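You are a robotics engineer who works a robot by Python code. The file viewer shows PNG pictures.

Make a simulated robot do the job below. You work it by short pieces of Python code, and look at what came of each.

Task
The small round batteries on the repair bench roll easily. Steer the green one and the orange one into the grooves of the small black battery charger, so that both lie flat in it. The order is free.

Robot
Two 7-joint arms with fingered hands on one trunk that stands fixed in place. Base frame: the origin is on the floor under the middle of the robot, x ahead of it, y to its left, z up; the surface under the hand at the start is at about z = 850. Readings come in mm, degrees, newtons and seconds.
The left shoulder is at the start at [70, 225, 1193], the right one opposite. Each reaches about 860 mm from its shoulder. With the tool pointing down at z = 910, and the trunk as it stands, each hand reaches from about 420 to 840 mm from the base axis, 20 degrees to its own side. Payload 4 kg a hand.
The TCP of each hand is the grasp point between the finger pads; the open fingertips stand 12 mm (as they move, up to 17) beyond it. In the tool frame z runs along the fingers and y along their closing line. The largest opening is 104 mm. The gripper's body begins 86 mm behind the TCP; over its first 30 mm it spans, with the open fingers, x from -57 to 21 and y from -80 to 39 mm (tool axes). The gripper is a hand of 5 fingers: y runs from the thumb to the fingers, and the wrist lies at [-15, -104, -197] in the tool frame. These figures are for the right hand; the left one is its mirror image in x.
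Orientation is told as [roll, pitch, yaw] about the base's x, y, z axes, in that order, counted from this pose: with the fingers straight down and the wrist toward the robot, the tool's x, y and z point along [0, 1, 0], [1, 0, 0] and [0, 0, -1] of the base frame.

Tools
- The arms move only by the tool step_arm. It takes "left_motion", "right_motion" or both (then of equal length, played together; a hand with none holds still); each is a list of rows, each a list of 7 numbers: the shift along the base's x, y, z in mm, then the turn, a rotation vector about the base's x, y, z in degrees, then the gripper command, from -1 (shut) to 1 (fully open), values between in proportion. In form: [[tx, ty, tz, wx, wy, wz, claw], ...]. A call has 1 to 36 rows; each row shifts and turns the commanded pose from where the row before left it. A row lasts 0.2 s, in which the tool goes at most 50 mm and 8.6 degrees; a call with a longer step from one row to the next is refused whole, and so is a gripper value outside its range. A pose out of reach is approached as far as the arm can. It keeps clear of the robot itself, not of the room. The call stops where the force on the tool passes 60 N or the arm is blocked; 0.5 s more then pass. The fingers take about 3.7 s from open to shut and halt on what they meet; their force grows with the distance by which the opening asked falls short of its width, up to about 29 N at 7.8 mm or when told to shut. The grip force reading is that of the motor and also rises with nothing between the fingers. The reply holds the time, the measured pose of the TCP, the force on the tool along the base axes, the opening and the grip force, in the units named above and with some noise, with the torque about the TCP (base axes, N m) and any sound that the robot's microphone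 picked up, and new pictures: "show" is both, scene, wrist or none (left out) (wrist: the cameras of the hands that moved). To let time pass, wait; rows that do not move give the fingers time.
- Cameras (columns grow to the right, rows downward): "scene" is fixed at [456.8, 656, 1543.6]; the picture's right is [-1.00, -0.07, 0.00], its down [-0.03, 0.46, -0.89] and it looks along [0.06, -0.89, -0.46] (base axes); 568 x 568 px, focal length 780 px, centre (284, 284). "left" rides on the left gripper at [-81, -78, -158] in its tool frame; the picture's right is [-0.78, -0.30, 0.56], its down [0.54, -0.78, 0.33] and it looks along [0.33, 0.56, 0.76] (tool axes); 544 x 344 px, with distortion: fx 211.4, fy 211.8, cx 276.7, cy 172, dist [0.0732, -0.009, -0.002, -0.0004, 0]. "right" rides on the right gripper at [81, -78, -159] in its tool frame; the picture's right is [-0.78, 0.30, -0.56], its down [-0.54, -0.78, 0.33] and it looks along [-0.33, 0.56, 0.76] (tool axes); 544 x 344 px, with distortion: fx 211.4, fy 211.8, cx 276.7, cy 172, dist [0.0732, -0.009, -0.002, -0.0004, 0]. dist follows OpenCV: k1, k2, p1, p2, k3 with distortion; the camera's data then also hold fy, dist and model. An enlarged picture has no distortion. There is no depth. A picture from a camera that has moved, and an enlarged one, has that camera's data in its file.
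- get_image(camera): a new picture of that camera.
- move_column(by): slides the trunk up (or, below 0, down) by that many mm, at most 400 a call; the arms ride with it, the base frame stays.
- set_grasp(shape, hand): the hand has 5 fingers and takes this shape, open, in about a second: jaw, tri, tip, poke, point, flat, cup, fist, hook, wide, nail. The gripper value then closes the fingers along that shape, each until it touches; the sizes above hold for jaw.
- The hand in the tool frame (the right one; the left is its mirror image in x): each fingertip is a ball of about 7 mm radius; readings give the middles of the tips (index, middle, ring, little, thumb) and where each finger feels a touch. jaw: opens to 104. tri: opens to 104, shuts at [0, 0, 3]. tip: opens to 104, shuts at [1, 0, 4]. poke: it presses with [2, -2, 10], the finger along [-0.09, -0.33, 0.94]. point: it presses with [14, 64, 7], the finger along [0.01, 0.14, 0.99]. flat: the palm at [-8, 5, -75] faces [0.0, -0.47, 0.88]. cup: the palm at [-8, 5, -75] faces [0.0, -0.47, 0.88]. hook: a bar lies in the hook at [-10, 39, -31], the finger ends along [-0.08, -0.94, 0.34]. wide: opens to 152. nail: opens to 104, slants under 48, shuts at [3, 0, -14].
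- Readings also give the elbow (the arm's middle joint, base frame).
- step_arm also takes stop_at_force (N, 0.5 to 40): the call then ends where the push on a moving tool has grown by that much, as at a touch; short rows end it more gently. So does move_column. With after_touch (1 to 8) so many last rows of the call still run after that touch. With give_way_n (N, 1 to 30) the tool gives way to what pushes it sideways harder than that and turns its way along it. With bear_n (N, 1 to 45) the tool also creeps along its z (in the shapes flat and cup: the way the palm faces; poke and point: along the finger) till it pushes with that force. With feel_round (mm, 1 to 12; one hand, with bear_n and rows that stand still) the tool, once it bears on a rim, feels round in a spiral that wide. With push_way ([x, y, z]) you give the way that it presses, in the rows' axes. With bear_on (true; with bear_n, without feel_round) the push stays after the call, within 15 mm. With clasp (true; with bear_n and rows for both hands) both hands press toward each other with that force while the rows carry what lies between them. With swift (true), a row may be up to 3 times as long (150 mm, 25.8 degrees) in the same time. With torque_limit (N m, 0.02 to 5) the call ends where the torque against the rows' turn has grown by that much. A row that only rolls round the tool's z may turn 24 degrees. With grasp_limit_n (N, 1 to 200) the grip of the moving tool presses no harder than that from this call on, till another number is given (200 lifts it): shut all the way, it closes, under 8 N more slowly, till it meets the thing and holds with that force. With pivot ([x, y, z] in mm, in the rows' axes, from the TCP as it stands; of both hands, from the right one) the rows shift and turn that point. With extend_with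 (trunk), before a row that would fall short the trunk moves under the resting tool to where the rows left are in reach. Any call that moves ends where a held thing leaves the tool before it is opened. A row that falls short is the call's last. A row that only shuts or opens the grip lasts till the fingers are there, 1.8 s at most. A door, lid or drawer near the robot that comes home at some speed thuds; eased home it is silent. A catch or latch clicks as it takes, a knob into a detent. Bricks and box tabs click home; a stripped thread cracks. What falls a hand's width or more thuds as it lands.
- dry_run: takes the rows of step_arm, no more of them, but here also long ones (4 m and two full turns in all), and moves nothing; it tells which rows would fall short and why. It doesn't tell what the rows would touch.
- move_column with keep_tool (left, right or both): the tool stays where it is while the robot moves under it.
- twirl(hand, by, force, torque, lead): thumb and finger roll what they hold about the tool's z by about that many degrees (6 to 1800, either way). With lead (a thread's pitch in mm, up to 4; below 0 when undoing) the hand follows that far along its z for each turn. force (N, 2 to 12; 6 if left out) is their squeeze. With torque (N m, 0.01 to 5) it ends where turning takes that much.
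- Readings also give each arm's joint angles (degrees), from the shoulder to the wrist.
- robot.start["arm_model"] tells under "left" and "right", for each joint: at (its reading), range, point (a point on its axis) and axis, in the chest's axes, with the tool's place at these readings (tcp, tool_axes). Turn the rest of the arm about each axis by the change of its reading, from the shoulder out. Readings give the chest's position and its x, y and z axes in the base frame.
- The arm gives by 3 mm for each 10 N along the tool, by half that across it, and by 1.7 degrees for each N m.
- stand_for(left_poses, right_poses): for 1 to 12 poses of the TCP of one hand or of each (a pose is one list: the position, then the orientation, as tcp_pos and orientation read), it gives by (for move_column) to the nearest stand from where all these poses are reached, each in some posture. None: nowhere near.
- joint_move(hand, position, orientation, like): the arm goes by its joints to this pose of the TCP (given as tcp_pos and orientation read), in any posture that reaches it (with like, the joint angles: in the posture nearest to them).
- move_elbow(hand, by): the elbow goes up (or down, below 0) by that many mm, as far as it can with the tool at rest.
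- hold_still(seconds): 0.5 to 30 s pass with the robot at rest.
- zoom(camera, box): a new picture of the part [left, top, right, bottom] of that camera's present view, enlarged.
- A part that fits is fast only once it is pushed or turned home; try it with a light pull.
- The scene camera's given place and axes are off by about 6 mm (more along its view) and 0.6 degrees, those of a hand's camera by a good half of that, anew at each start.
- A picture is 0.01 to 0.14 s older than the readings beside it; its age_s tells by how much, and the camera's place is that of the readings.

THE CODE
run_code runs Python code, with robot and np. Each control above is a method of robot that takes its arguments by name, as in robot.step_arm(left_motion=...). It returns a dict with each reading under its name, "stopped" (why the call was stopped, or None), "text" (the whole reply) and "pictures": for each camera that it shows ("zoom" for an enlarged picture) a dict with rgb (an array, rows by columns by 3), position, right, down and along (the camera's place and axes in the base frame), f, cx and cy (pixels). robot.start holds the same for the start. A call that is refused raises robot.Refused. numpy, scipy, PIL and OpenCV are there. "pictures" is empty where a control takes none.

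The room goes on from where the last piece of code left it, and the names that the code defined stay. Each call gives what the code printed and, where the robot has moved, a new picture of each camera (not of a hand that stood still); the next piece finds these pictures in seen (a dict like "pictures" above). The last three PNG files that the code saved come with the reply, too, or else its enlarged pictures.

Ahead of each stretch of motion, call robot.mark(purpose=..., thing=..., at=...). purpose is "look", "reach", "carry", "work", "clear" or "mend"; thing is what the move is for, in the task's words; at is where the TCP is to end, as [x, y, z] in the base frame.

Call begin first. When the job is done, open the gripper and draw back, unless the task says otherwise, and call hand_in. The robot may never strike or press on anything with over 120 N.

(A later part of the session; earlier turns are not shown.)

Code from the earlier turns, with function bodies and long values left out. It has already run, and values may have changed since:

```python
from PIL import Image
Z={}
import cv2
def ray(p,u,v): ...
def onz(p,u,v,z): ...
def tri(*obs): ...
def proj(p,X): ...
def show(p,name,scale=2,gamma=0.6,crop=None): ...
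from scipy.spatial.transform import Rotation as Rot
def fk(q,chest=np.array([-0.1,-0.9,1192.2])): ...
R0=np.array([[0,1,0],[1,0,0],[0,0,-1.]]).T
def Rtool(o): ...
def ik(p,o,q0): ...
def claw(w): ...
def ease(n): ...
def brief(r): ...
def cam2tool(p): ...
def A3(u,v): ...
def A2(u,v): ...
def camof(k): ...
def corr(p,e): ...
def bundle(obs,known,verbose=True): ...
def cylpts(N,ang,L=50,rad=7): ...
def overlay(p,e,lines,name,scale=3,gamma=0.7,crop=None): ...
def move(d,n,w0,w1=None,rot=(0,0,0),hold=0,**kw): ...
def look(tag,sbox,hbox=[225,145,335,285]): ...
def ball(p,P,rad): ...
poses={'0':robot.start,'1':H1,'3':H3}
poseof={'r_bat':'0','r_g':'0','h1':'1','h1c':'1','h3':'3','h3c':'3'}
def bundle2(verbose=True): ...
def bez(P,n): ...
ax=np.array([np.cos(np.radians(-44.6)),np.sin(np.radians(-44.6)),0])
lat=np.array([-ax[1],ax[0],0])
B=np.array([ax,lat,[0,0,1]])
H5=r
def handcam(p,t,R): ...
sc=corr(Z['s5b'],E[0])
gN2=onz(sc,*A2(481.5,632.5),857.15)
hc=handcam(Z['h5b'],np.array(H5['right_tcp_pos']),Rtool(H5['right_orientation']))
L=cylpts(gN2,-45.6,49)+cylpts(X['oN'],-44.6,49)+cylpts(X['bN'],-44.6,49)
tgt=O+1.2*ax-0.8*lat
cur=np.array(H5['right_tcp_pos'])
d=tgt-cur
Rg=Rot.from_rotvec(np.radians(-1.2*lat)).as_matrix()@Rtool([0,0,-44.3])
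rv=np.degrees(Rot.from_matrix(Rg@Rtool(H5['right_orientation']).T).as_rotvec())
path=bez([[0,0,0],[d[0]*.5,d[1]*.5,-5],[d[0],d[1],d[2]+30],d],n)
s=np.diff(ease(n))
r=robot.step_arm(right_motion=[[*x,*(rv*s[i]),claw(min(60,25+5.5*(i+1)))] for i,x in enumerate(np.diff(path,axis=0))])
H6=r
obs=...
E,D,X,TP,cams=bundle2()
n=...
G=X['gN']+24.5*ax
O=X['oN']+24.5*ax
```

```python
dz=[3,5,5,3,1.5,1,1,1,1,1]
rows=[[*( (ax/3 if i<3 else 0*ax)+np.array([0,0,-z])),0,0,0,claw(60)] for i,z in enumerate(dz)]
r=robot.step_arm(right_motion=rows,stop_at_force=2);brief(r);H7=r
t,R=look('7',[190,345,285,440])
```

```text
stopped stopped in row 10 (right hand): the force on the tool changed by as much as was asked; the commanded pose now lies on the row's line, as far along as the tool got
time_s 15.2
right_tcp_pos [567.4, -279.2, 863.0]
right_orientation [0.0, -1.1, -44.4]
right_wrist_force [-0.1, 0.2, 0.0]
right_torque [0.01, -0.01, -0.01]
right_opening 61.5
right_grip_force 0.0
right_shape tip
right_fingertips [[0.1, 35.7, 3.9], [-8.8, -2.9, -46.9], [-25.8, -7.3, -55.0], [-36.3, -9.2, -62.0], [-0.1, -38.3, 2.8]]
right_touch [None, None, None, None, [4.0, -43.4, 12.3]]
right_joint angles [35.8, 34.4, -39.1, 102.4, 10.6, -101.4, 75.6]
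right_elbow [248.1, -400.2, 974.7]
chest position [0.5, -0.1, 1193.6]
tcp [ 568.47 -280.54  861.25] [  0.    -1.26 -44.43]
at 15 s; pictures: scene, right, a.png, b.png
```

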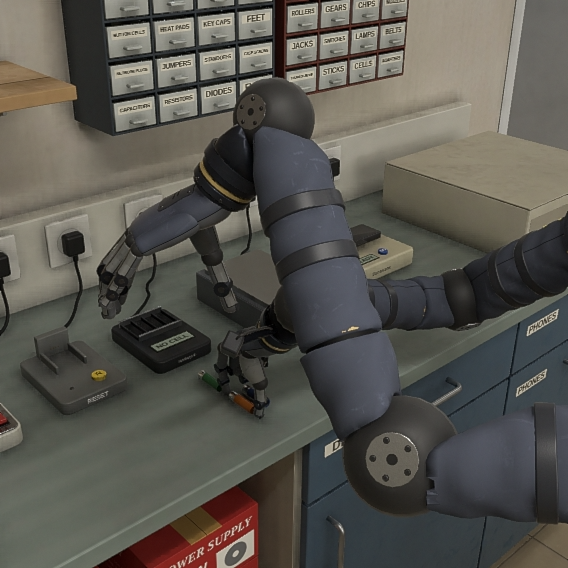

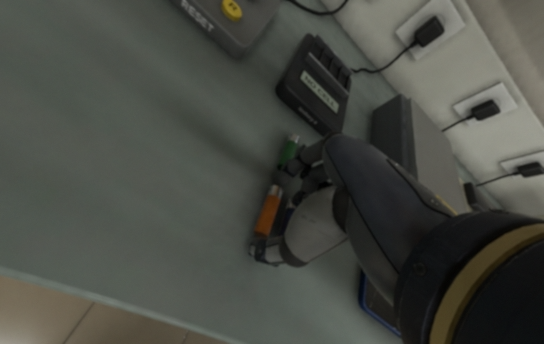

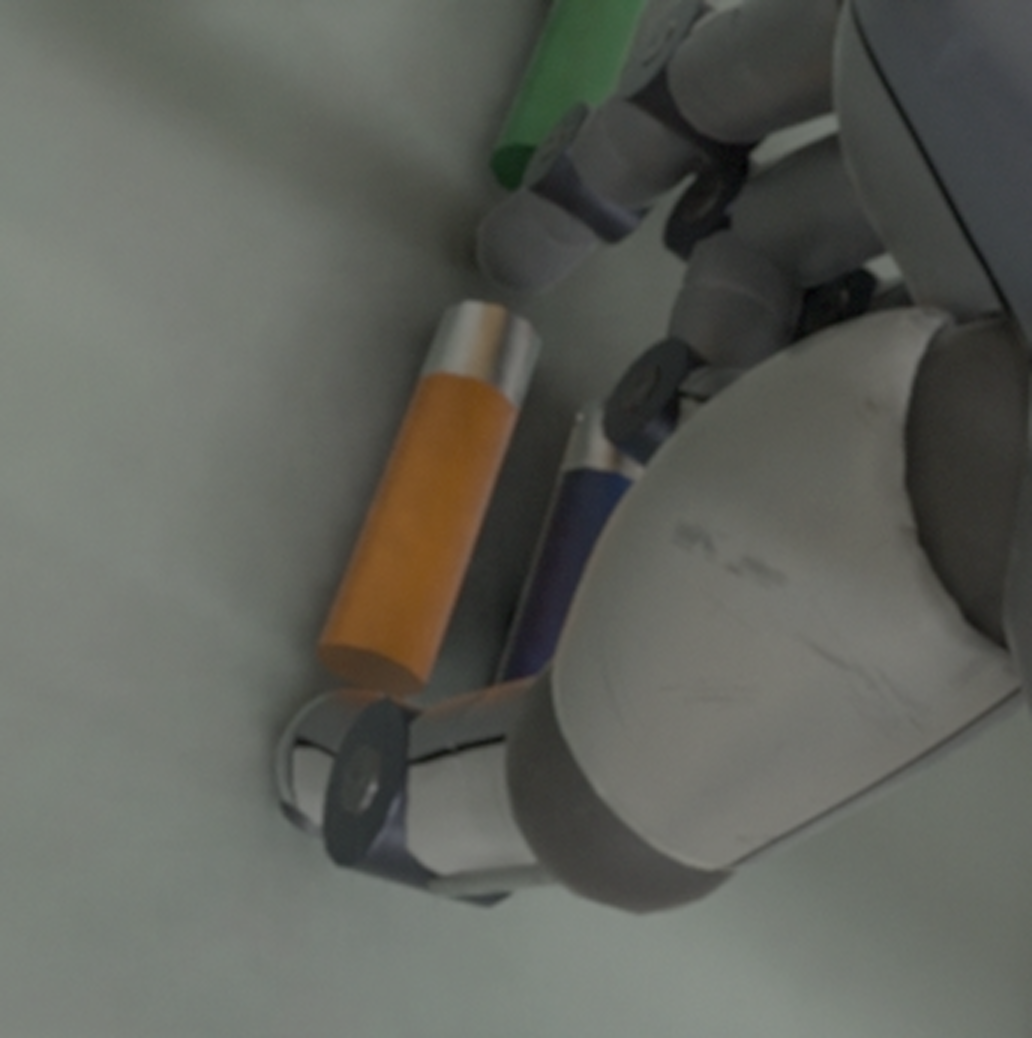

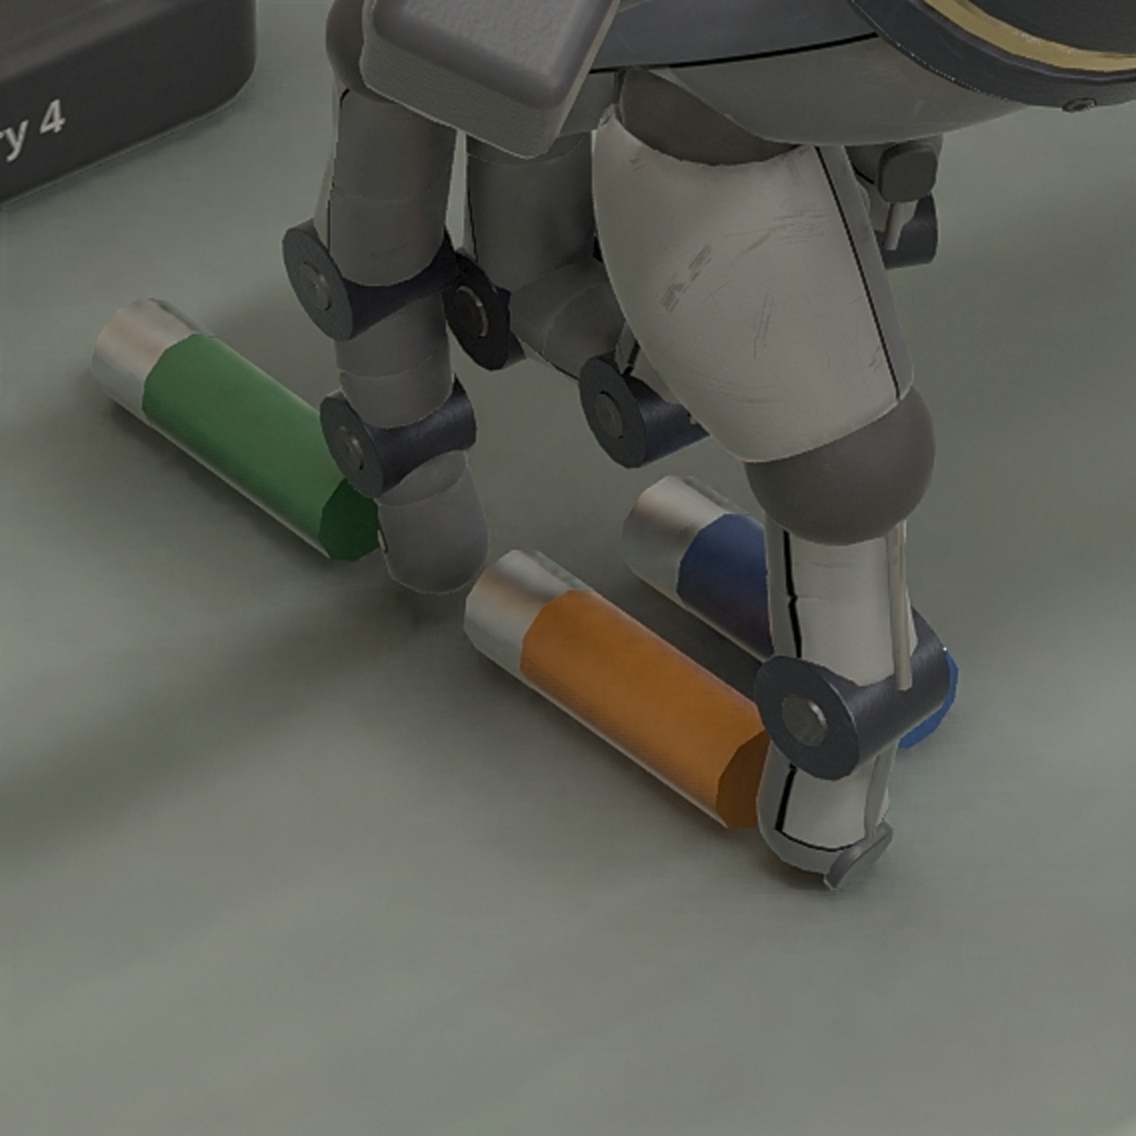

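```python
Z['h7c']=robot.zoom(camera='right',box=[265,25,365,125])['pictures']['zoom'];show(Z['h7c'],'c.png',3,0.6,[100,0,444,346])
poses.update({'7':H7});poseof.update({'h7':'7','h7c':'7'})
obs+=[('oN','h7',*A3(372,671)),('i7','h7',*A3(524,244)),('t7','h7',*A3(347,764)),('i7','s7',*A2(435,544)),('t7','s7',*A2(822,810))]
E,D,X,TP,cams=bundle2()
O=X['oN']+24.5*ax;print(B@(X['i7']-O),B@(X['t7']-O))
t,R=TP['7'];print('nail',B@(t+R@np.array(H7['right_touch'][4])-O))
# offsets if thumb centre is known to be h above the axis
for h in (1.5,2.0,2.8):
    print(h,B@(onz(cams['s7'],*A2(822,810),O[2]+h)-O),B@(onz(cams['s7'],*A2(435,544),O[2]+h+0.3)-O))
show(Z['s7'],'a.png',4,0.7,[170,190,490,470])
```

```text
rms 0.20122314548906836 []
[[-0.02 -1.6   4.03 -0.13  0.55 -0.25]
 [ 0.42  2.58 -6.06  0.06  0.27 -0.2 ]
 [ 0.93  3.2  -1.72 -0.19  0.16  0.19]]
[[-0.24  0.1  -0.03 -0.02  0.    0.03]
 [-0.16 -0.6   2.02  0.01 -0.06  0.17]
 [-0.34  0.28 -0.45 -0.07 -0.06 -0.05]
 [-0.04  0.75 -0.77  0.02  0.04 -0.1 ]
 [-0.42 -0.18 -0.78 -0.03  0.03 -0.06]
 [ 1.41 -0.32 -0.01  0.02  0.02  0.03]]
[37.58  0.69  2.11] [-36.43   0.2    1.84]
nail [-41.37   4.28  -7.76]
1.5 [-35.77  -0.31   1.5 ] [37.65  0.91  1.8 ]
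2.0 [-36.28   0.12   2.  ] [37.09  1.33  2.3 ]
2.8 [-37.1   0.8   2.8] [36.19  2.02  3.1 ]
at 15 s; pictures: c.png, a.png
```

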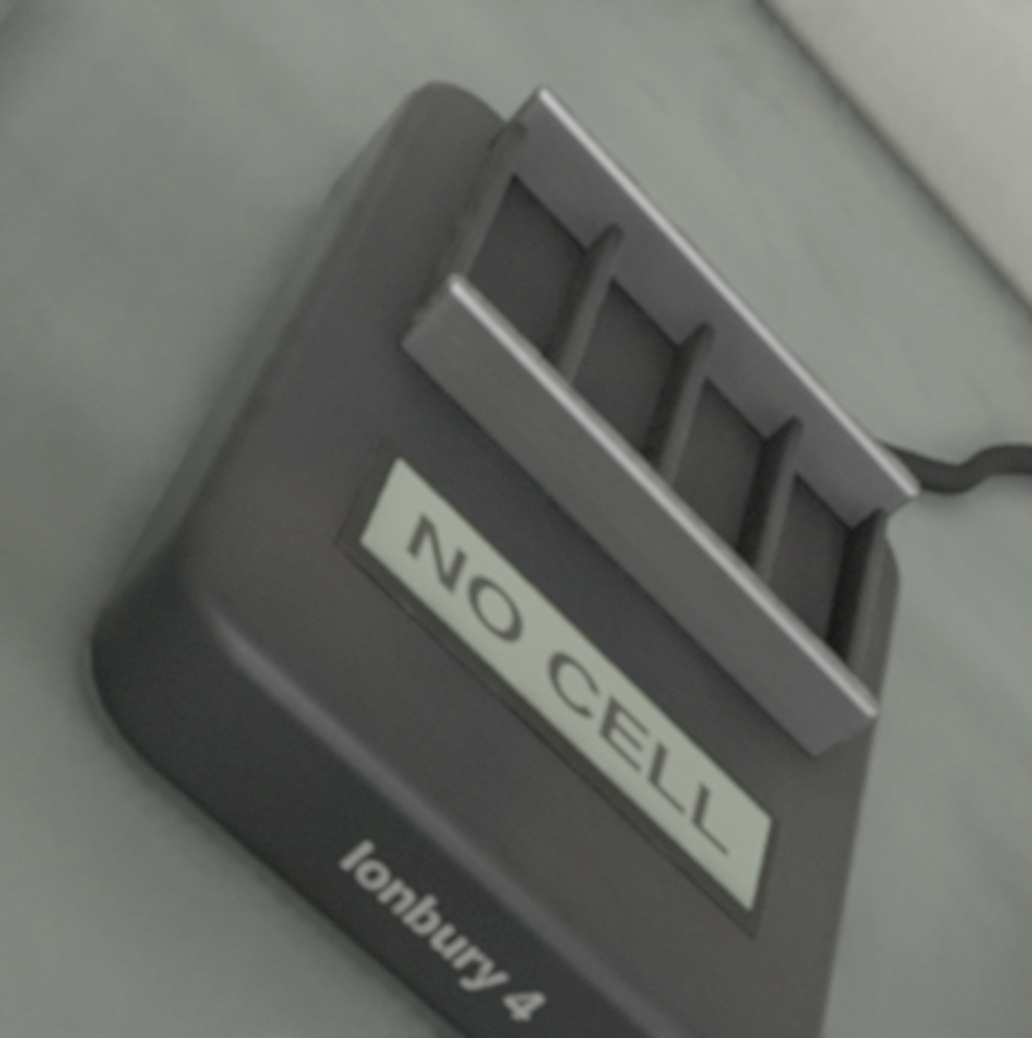

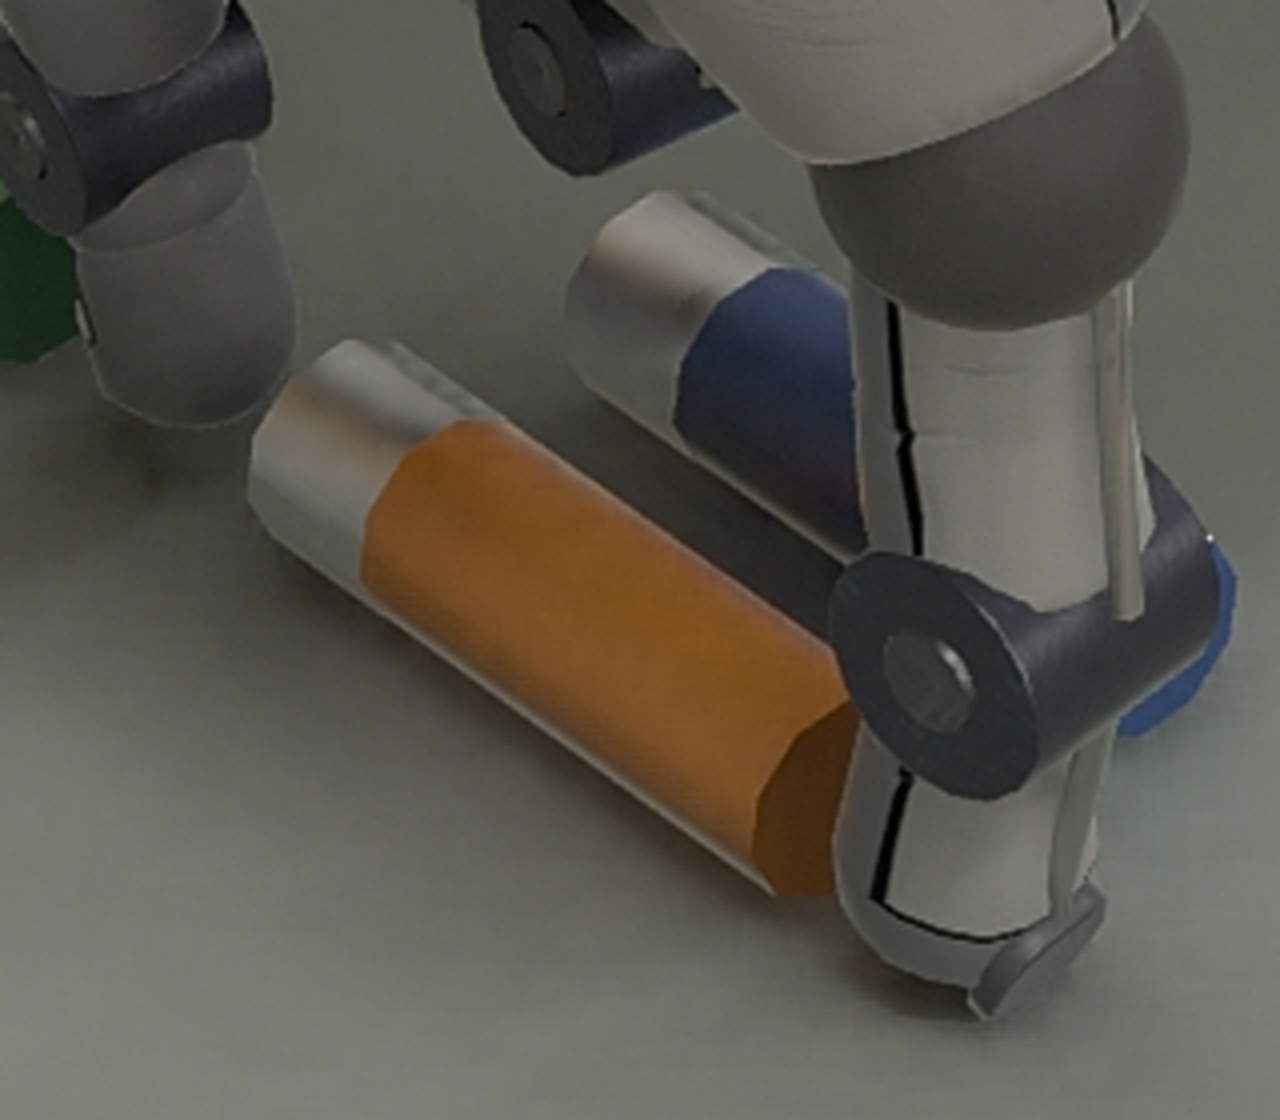

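```python
robot.mark(purpose='reach',thing='orange battery',at=[567.5,-280,862.5])
r=robot.step_arm(right_motion=[[*(-0.7*lat),*(0.6*lat),claw(55)],[0,0,0,0,0,0,-1]],grasp_limit_n=5);brief(r);H8=r
t,R=look('8',[190,345,285,440])
ok=r['right_grip_force']>3 and r['right_opening']>40
if ok:
    robot.mark(purpose='carry',thing='orange battery',at=[567.5,-280,871])
    r=robot.step_arm(right_motion=[[0,0,z,0,0,0,-1] for z in (2,4,2)]);brief(r);H9=r
    t,R=look('9',[190,345,285,440])
def strip(keys,crop,scale,name,gamma=0.7):
    ims=[cv2.resize((255*(Z[k]['rgb']/255.)**gamma).astype(np.uint8)[crop[1]:crop[3],crop[0]:crop[2]],None,fx=scale,fy=scale,interpolation=cv2.INTER_CUBIC) for k in keys]
    Image.fromarray(np.hstack(ims)).save(name)
if ok:
    strip(['h4','h8','h9'],[185,60,305,275],4,'a.png');strip(['s8','s9'],[190,210,450,450],3,'b.png')
```

```text
stopped None
time_s 16.5
right_tcp_pos [567.0, -278.5, 863.0]
right_orientation [0.3, -0.7, -44.4]
right_wrist_force [0.3, 0.6, 0.0]
right_torque [-0.01, 0.0, 0.02]
right_opening 44.4
right_grip_force 4.7
right_shape tip
right_fingertips [[0.4, 29.0, 3.8], [-9.2, -2.9, -55.9], [-25.0, -5.3, -62.1], [-36.2, -7.1, -66.8], [0.1, -31.2, 2.4]]
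right_touch [[-0.1, 23.9, 3.9], None, None, None, [-0.7, -24.8, 3.0]]
right_joint angles [35.5, 34.5, -38.7, 102.7, 11.0, -101.3, 75.6]
right_elbow [244.1, -400.0, 975.3]
chest position [0.7, -0.2, 1193.7]
tcp [ 567.49 -280.62  861.37] [  0.4   -0.83 -44.44]
stopped None
time_s 17.4
right_tcp_pos [566.6, -278.5, 870.4]
right_orientation [0.3, -0.7, -44.4]
right_wrist_force [0.5, -0.1, -0.3]
right_torque [0.02, 0.02, 0.02]
right_opening 45.1
right_grip_force 5.2
right_shape tip
right_fingertips [[0.4, 29.0, 3.8], [-9.1, -2.2, -57.4], [-24.5, -5.1, -62.4], [-37.2, -6.6, -69.5], [0.1, -31.2, 2.4]]
right_touch [[-0.1, 23.9, 4.0], None, None, None, [-0.3, -23.9, 2.6]]
right_joint angles [36.1, 34.6, -38.2, 103.3, 11.5, -102.3, 75.1]
right_elbow [245.1, -402.7, 976.2]
chest position [0.6, -0.2, 1193.7]
tcp [ 567.79 -281.31  870.13] [  0.39  -0.87 -44.46]
at 17 s; pictures: scene, right, a.png, b.png
```

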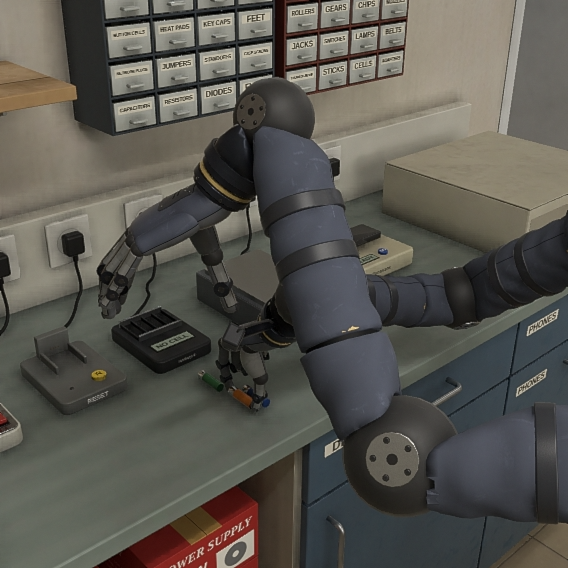

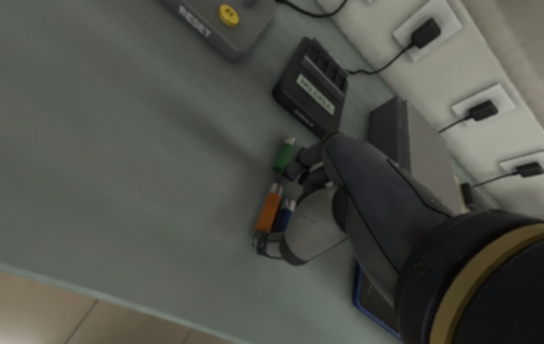

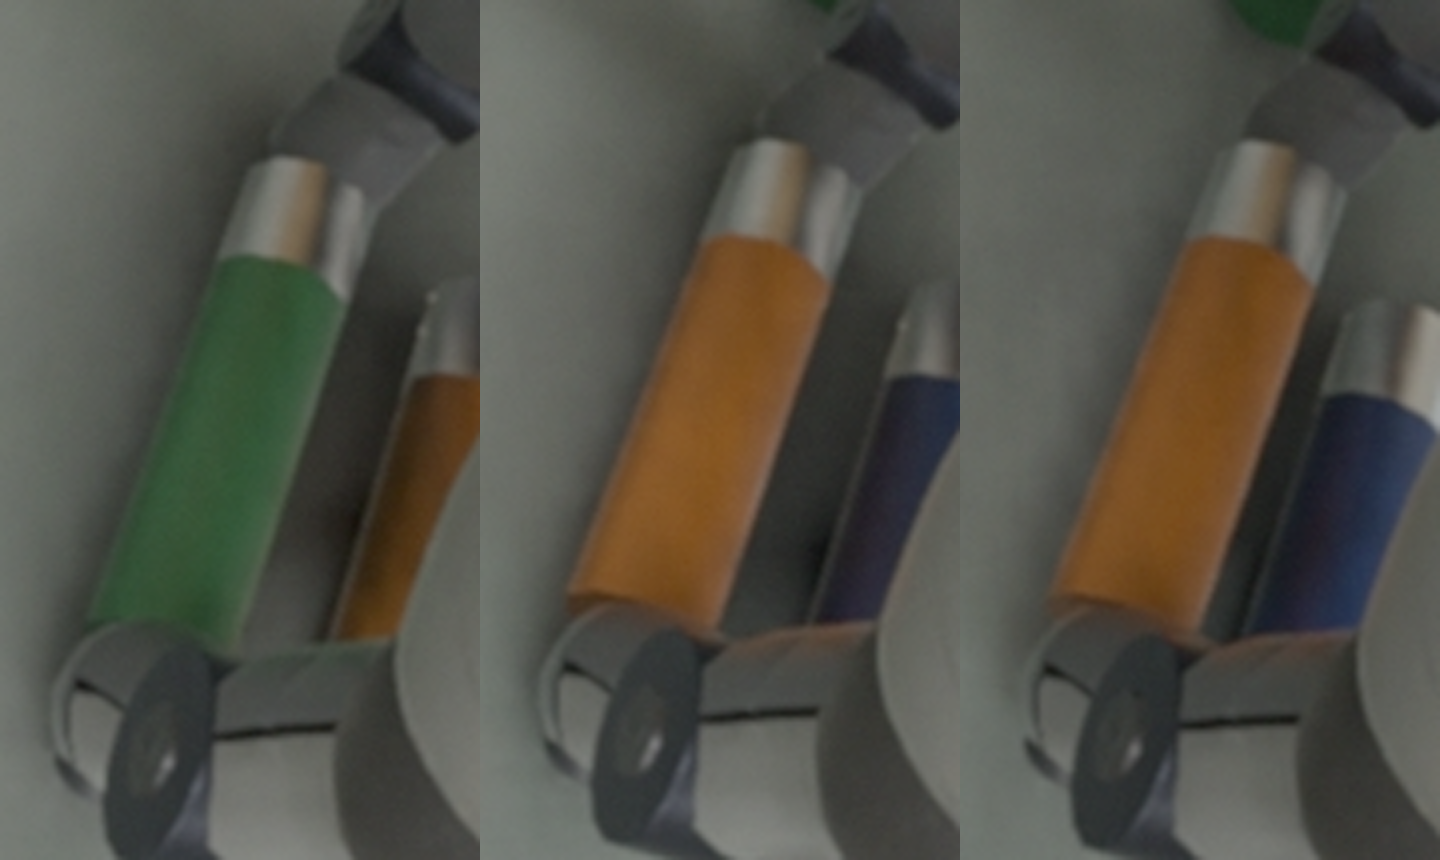

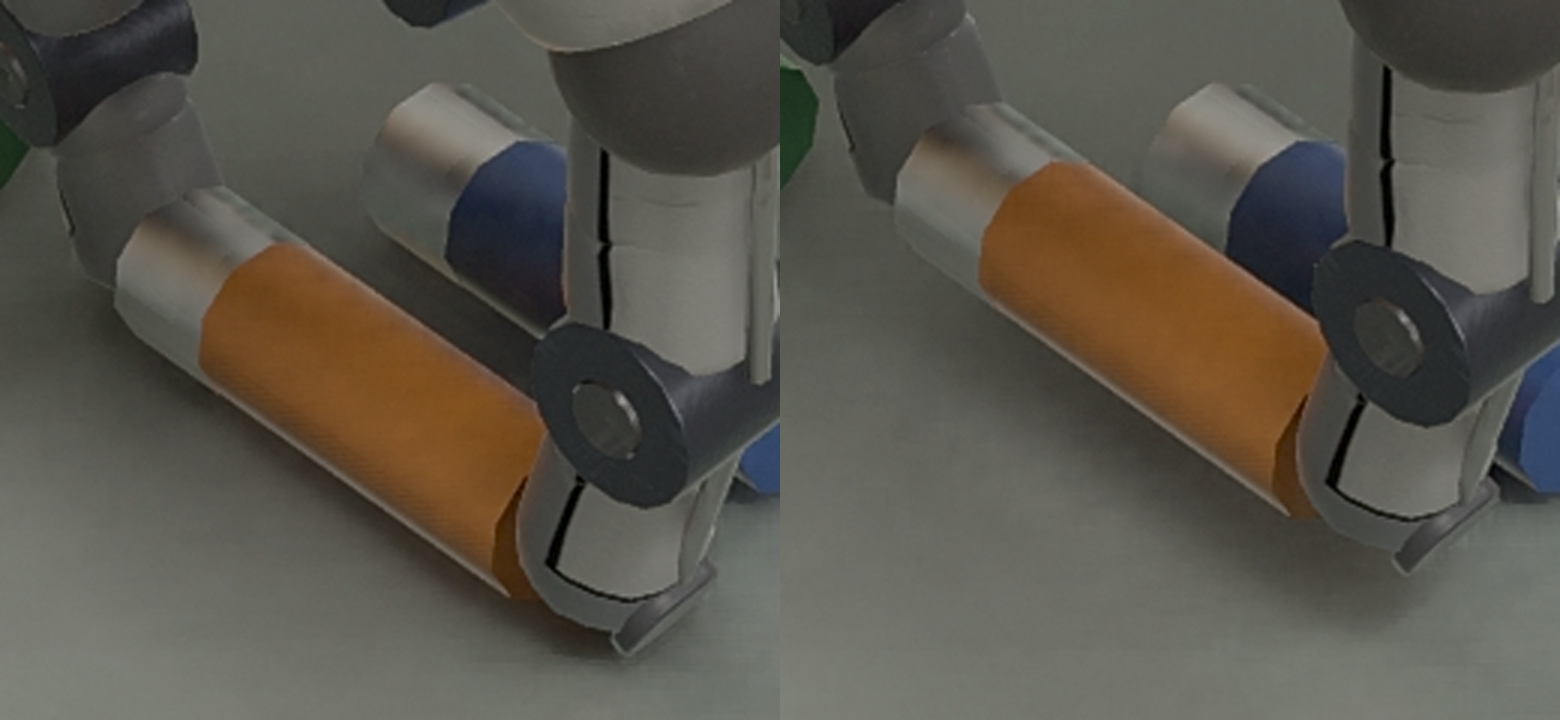

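```python
r=robot.hold_still(seconds=1.5);brief(r);H10=r
t,R=look('10',[190,345,285,440])
strip(['h8','h9','h10'],[185,60,305,275],4,'a.png');strip(['s9','s10'],[190,210,450,450],3,'b.png')
```

```text
stopped None
time_s 18.9
right_tcp_pos [566.8, -278.6, 870.0]
right_orientation [0.3, -0.7, -44.4]
right_wrist_force [-0.3, -0.1, -0.4]
right_mean force [-0.13, -0.08, -0.05]
right_torque [-0.02, 0.03, 0.01]
right_opening 45.1
right_grip_force 5.1
right_shape tip
right_fingertips [[0.4, 29.0, 3.8], [-9.1, -2.2, -57.4], [-24.5, -5.1, -62.4], [-37.2, -6.6, -69.5], [0.1, -31.2, 2.4]]
right_touch [[-0.2, 24.7, 4.4], None, None, None, [-0.2, -24.7, 3.4]]
right_joint angles [36.1, 34.6, -38.2, 103.2, 11.5, -102.3, 75.1]
right_elbow [245.1, -402.7, 976.2]
chest position [0.7, -0.2, 1193.7]
tcp [ 567.99 -281.45  869.78] [  0.36  -0.86 -44.47]
at 19 s; pictures: scene, a.png, b.png
```

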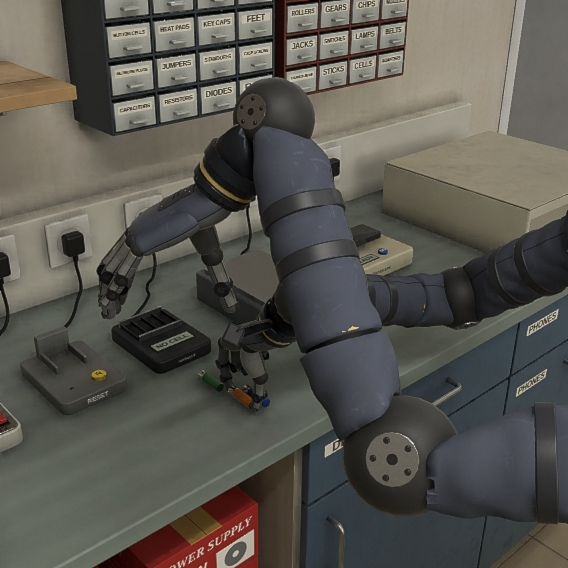

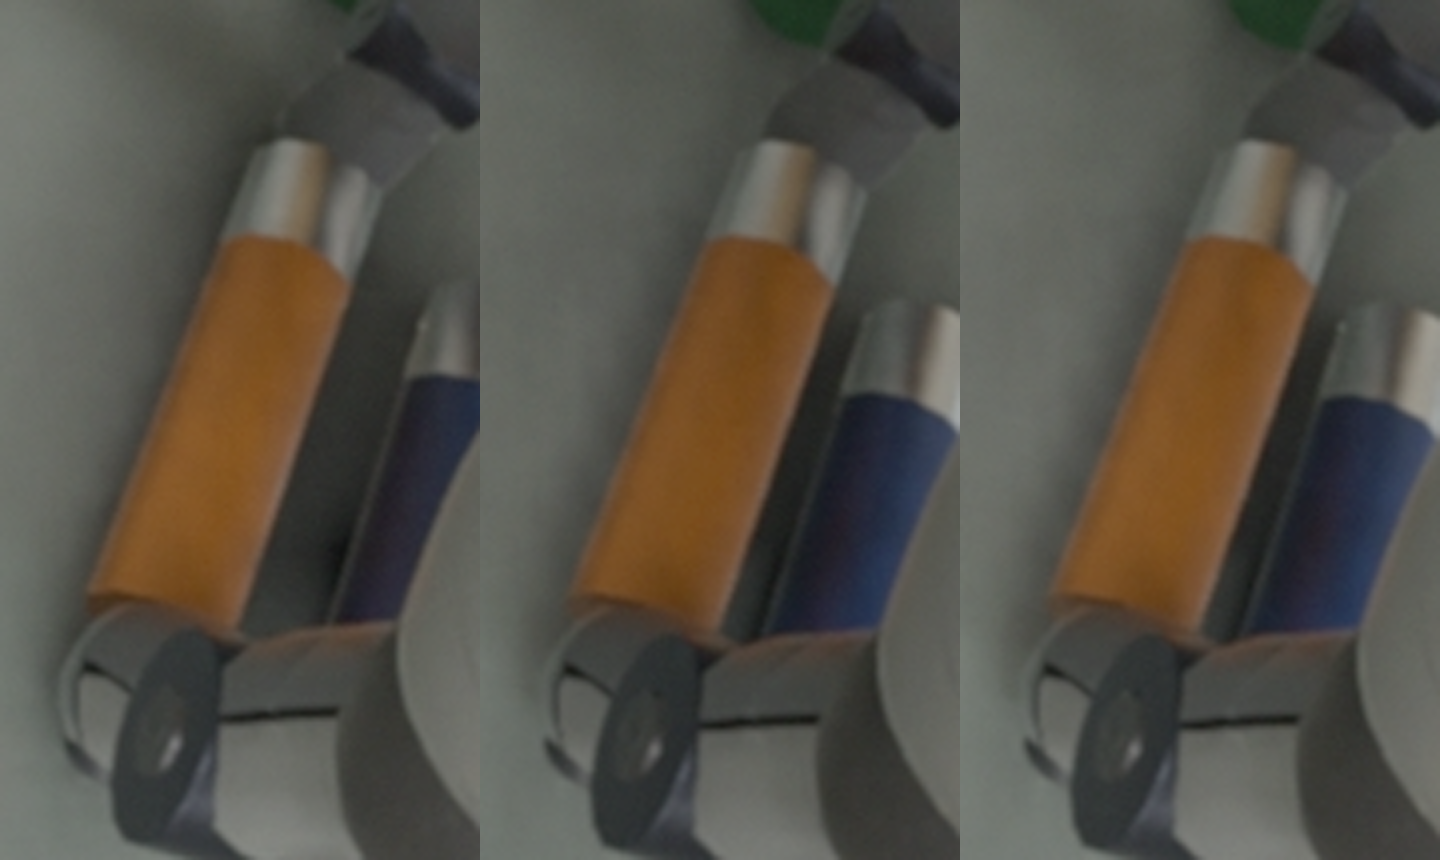

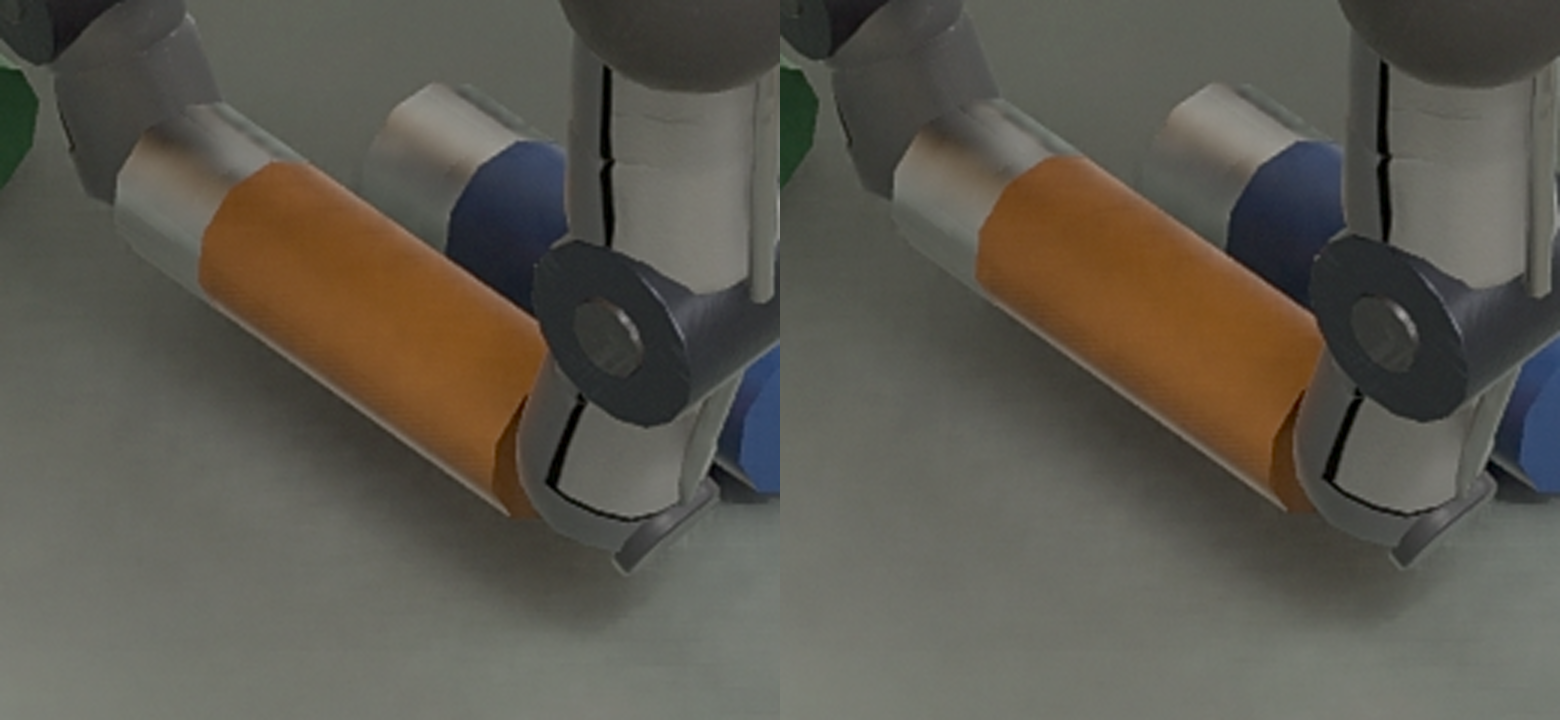

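```python
C=(X['nl']+X['nr']+X['fl']+X['fr'])/4
g4=C-30*lat;d=g4-O-0.5*ax;d[2]=35;print(C,d)
path=bez([[0,0,0],[0,0,52],[d[0]*.15,d[1]*.15,42],[d[0]*.85,d[1]*.85,46],d],24);print((path@B.T)[::2])
robot.mark(purpose='carry',thing='orange battery',at=[float(g4[0]),float(g4[1]),896])
r=robot.step_arm(right_motion=[[*x,0,0,0,-1] for x in np.diff(path,axis=0)]);brief(r);H11=r
t,R=look('11',[110,265,205,360],[205,130,335,280])
Z['h11b']=robot.zoom(camera='right',box=[225,145,335,285])['pictures']['zoom'];strip(['h10','h11b'],[185,60,305,275],4,'c.png')
```

```text
[ 740.11 -456.08  885.75] [ 151.49 -198.52   35.  ]
[[  0.     0.     0.  ]
 [  0.13  -0.02   4.65]
 [  2.82  -0.4   17.96]
 [ 17.85  -2.53  32.73]
 [ 44.91  -6.35  39.65]
 [ 77.42 -10.95  42.27]
 [112.42 -15.91  42.94]
 [147.43 -20.86  42.58]
 [180.04 -25.47  41.57]
 [208.01 -29.43  40.06]
 [229.42 -32.46  38.15]
 [242.78 -34.35  36.1 ]
 [247.26 -34.98  35.  ]]
stopped None
time_s 24.1
right_tcp_pos [719.8, -479.5, 904.1]
right_orientation [0.3, -0.7, -44.4]
right_wrist_force [0.2, 0.0, -0.9]
right_torque [0.01, -0.01, 0.02]
right_opening 45.2
right_grip_force 4.6
right_shape tip
right_fingertips [[0.4, 29.0, 3.8], [-9.1, -2.2, -57.4], [-25.4, -5.2, -64.0], [-37.2, -6.6, -69.5], [0.1, -31.2, 2.4]]
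right_touch [[-0.3, 24.2, 3.3], None, None, None, [-0.3, -24.5, 3.1]]
right_joint angles [60.1, 33.0, -33.2, 48.4, 19.2, -71.2, 45.8]
right_elbow [322.3, -397.1, 1068.6]
chest position [0.6, -0.3, 1194.1]
tcp [ 719.18 -480.66  901.98] [  0.33  -0.77 -44.46]
at 24 s; pictures: scene, right, a.png, b.png, c.png
```

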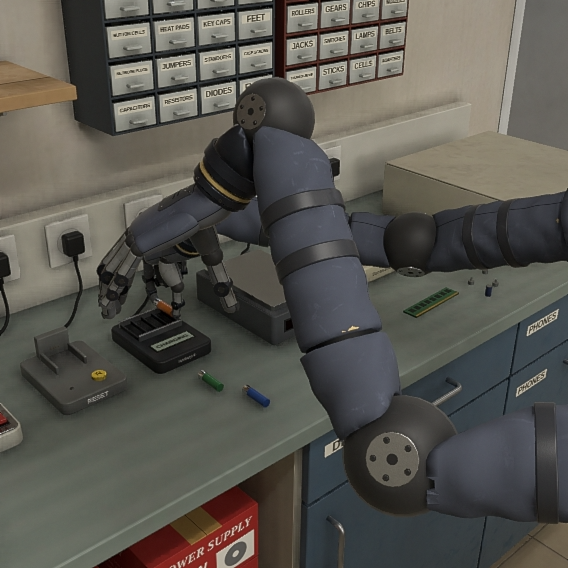

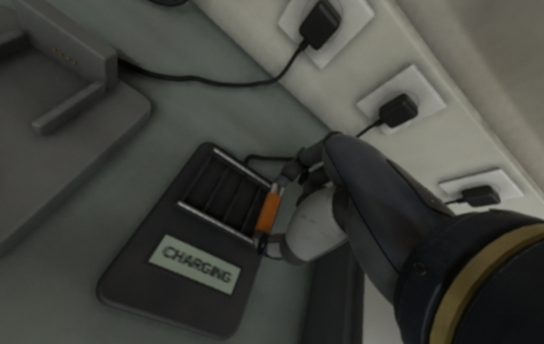

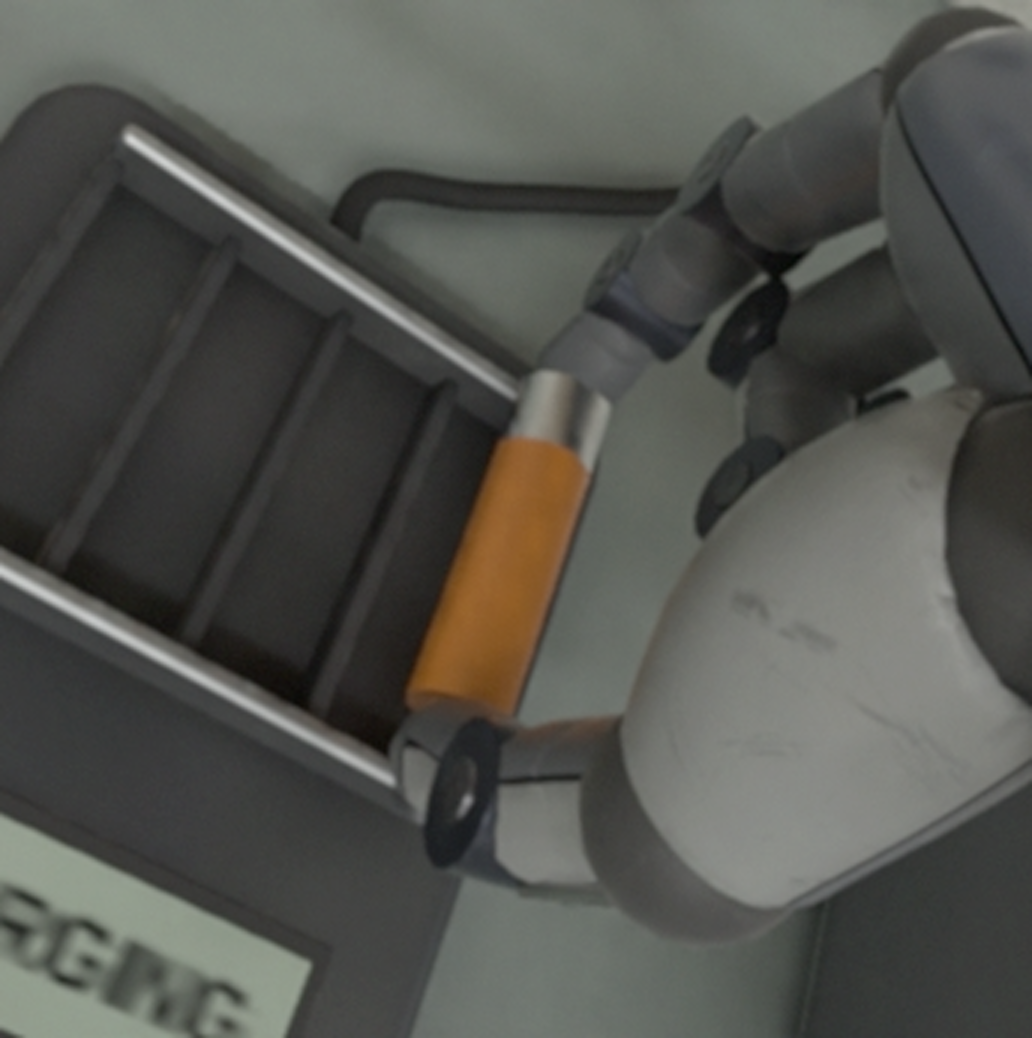

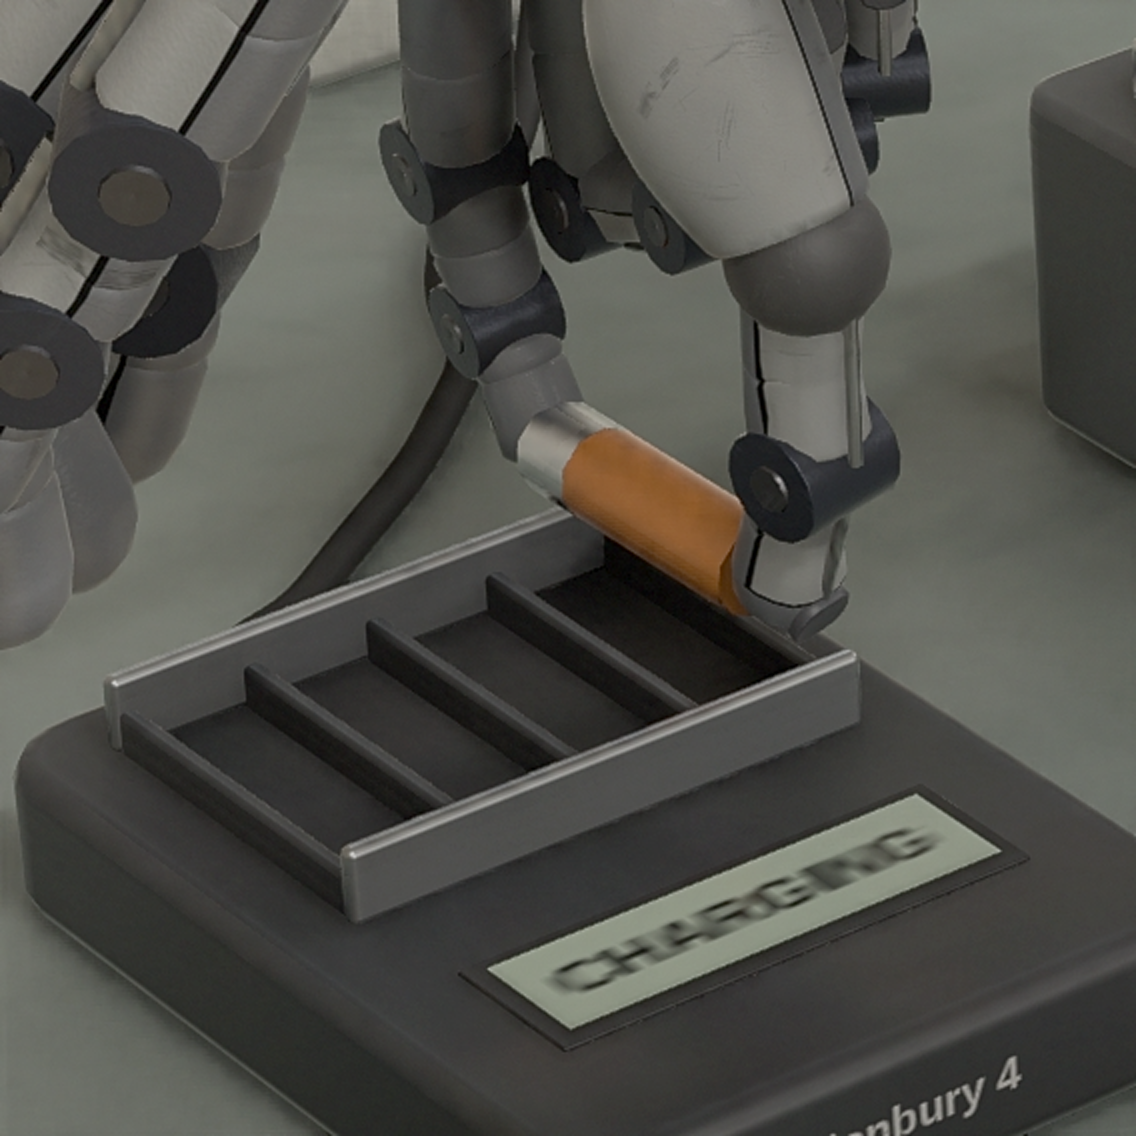

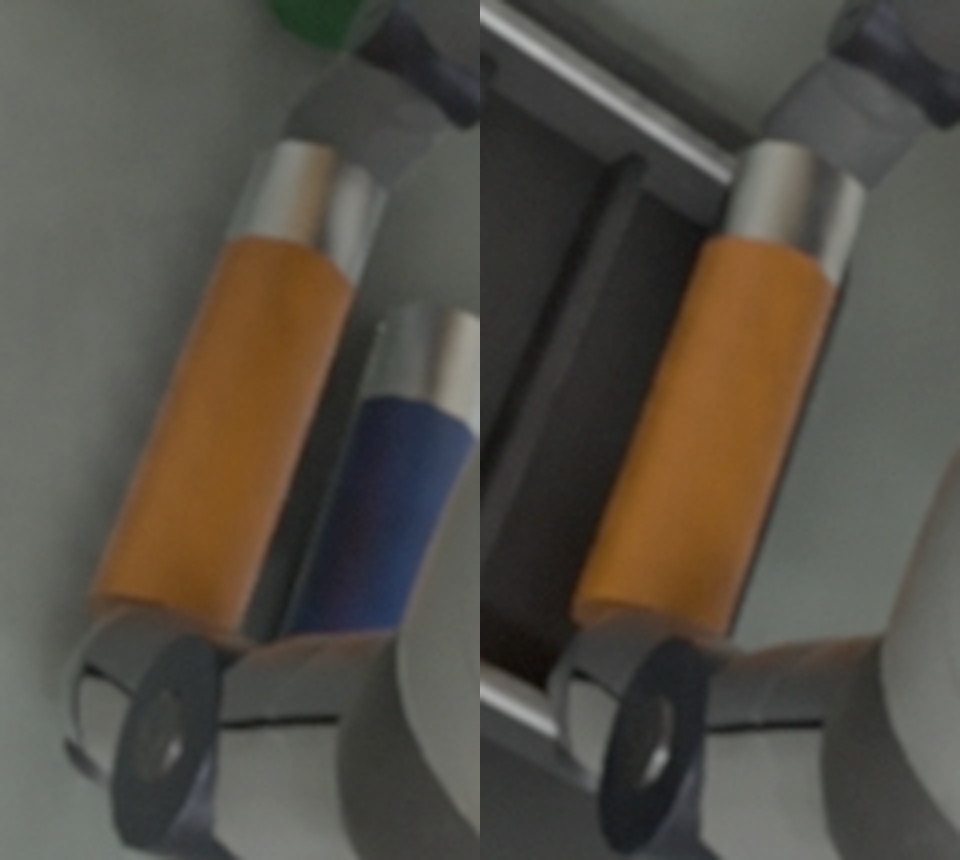

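```python
Z['h11c']=robot.zoom(camera='right',box=[135,130,295,305])['pictures']['zoom'];show(Z['h11c'],'c.png',3,0.6,[100,0,444,346])
poses.update({'11':H11});poseof.update({'h11':'11','h11c':'11'})
obs+=[('fl','h11',*A3(128,131)),('l3','h11',*A3(312,963)),('r2','h11',*A3(232,243)),('r3','h11',*A3(342,316)),('r4','h11',*A3(449,385)),
('r2','s_g',*A2(272,508)),('r3','s_g',*A2(417,455)),('r4','s_g',*A2(560,400)),('t11','s11',*A2(790,575)),('t11','h11',*A3(453,766))]
E,D,X,TP,cams=bundle2()
C=(X['nl']+X['nr']+X['fl']+X['fr'])/4;g4=C-30*lat
t,R=TP['11'];bT=np.array([-0.2,-0.7,5.7]);bc=t+R@bT
print(C,B@(bc-g4),B@(X['i11']-g4),B@(X['t11']-g4),[B@(X[n]-C) for n in('nl','nr','fl','fr','r2','r3','r4')])
L=cylpts(bc-24.5*ax,-44.7,49)+[[X[n] for n in('nl','nr','fr','fl','nl')]]
overlay(cams['h11'],np.zeros(6),L,'a.png',4,crop=[100,30,344,330]);overlay(cams['s11'],np.zeros(6),L,'b.png',4,crop=[200,150,460,400])
```

```text
rms 0.21793546407857844 [(('t11', 'h11'), array([-0.82, -0.66]))]
[[-0.54 -2.    3.85 -0.15  0.57 -0.25]
 [ 0.39  2.02 -6.33 -0.06  0.27 -0.15]
 [ 0.89  3.09 -1.66 -0.18  0.15  0.18]]
[[-0.39  0.06  0.16 -0.02 -0.01  0.  ]
 [ 0.03 -0.73  1.93  0.01 -0.06  0.19]
 [-0.18  0.21 -0.56 -0.06 -0.04 -0.03]
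 [ 0.09  0.46 -0.83  0.    0.04 -0.11]
 [-0.27 -0.28 -0.89 -0.03  0.04 -0.06]
 [ 1.55 -0.35 -0.05  0.03  0.02  0.03]
 [-0.66  0.66  0.21  0.01 -0.01  0.05]]
[ 740.46 -456.93  885.19] [-0.44 -0.74 13.42] [29.24 -0.02 15.68] [-30.98  -0.59  16.35] [array([-30.13,  41.44,   0.54]), array([-30.47, -41.12,  -0.37]), array([30.54, 40.83,  0.13]), array([ 30.06, -41.15,  -0.31]), array([27.69, 20.  , -4.65]), array([27.33,  0.34, -4.7 ]), array([ 27.32, -19.73,  -4.71])]
at 24 s; pictures: c.png, a.png, b.png
```

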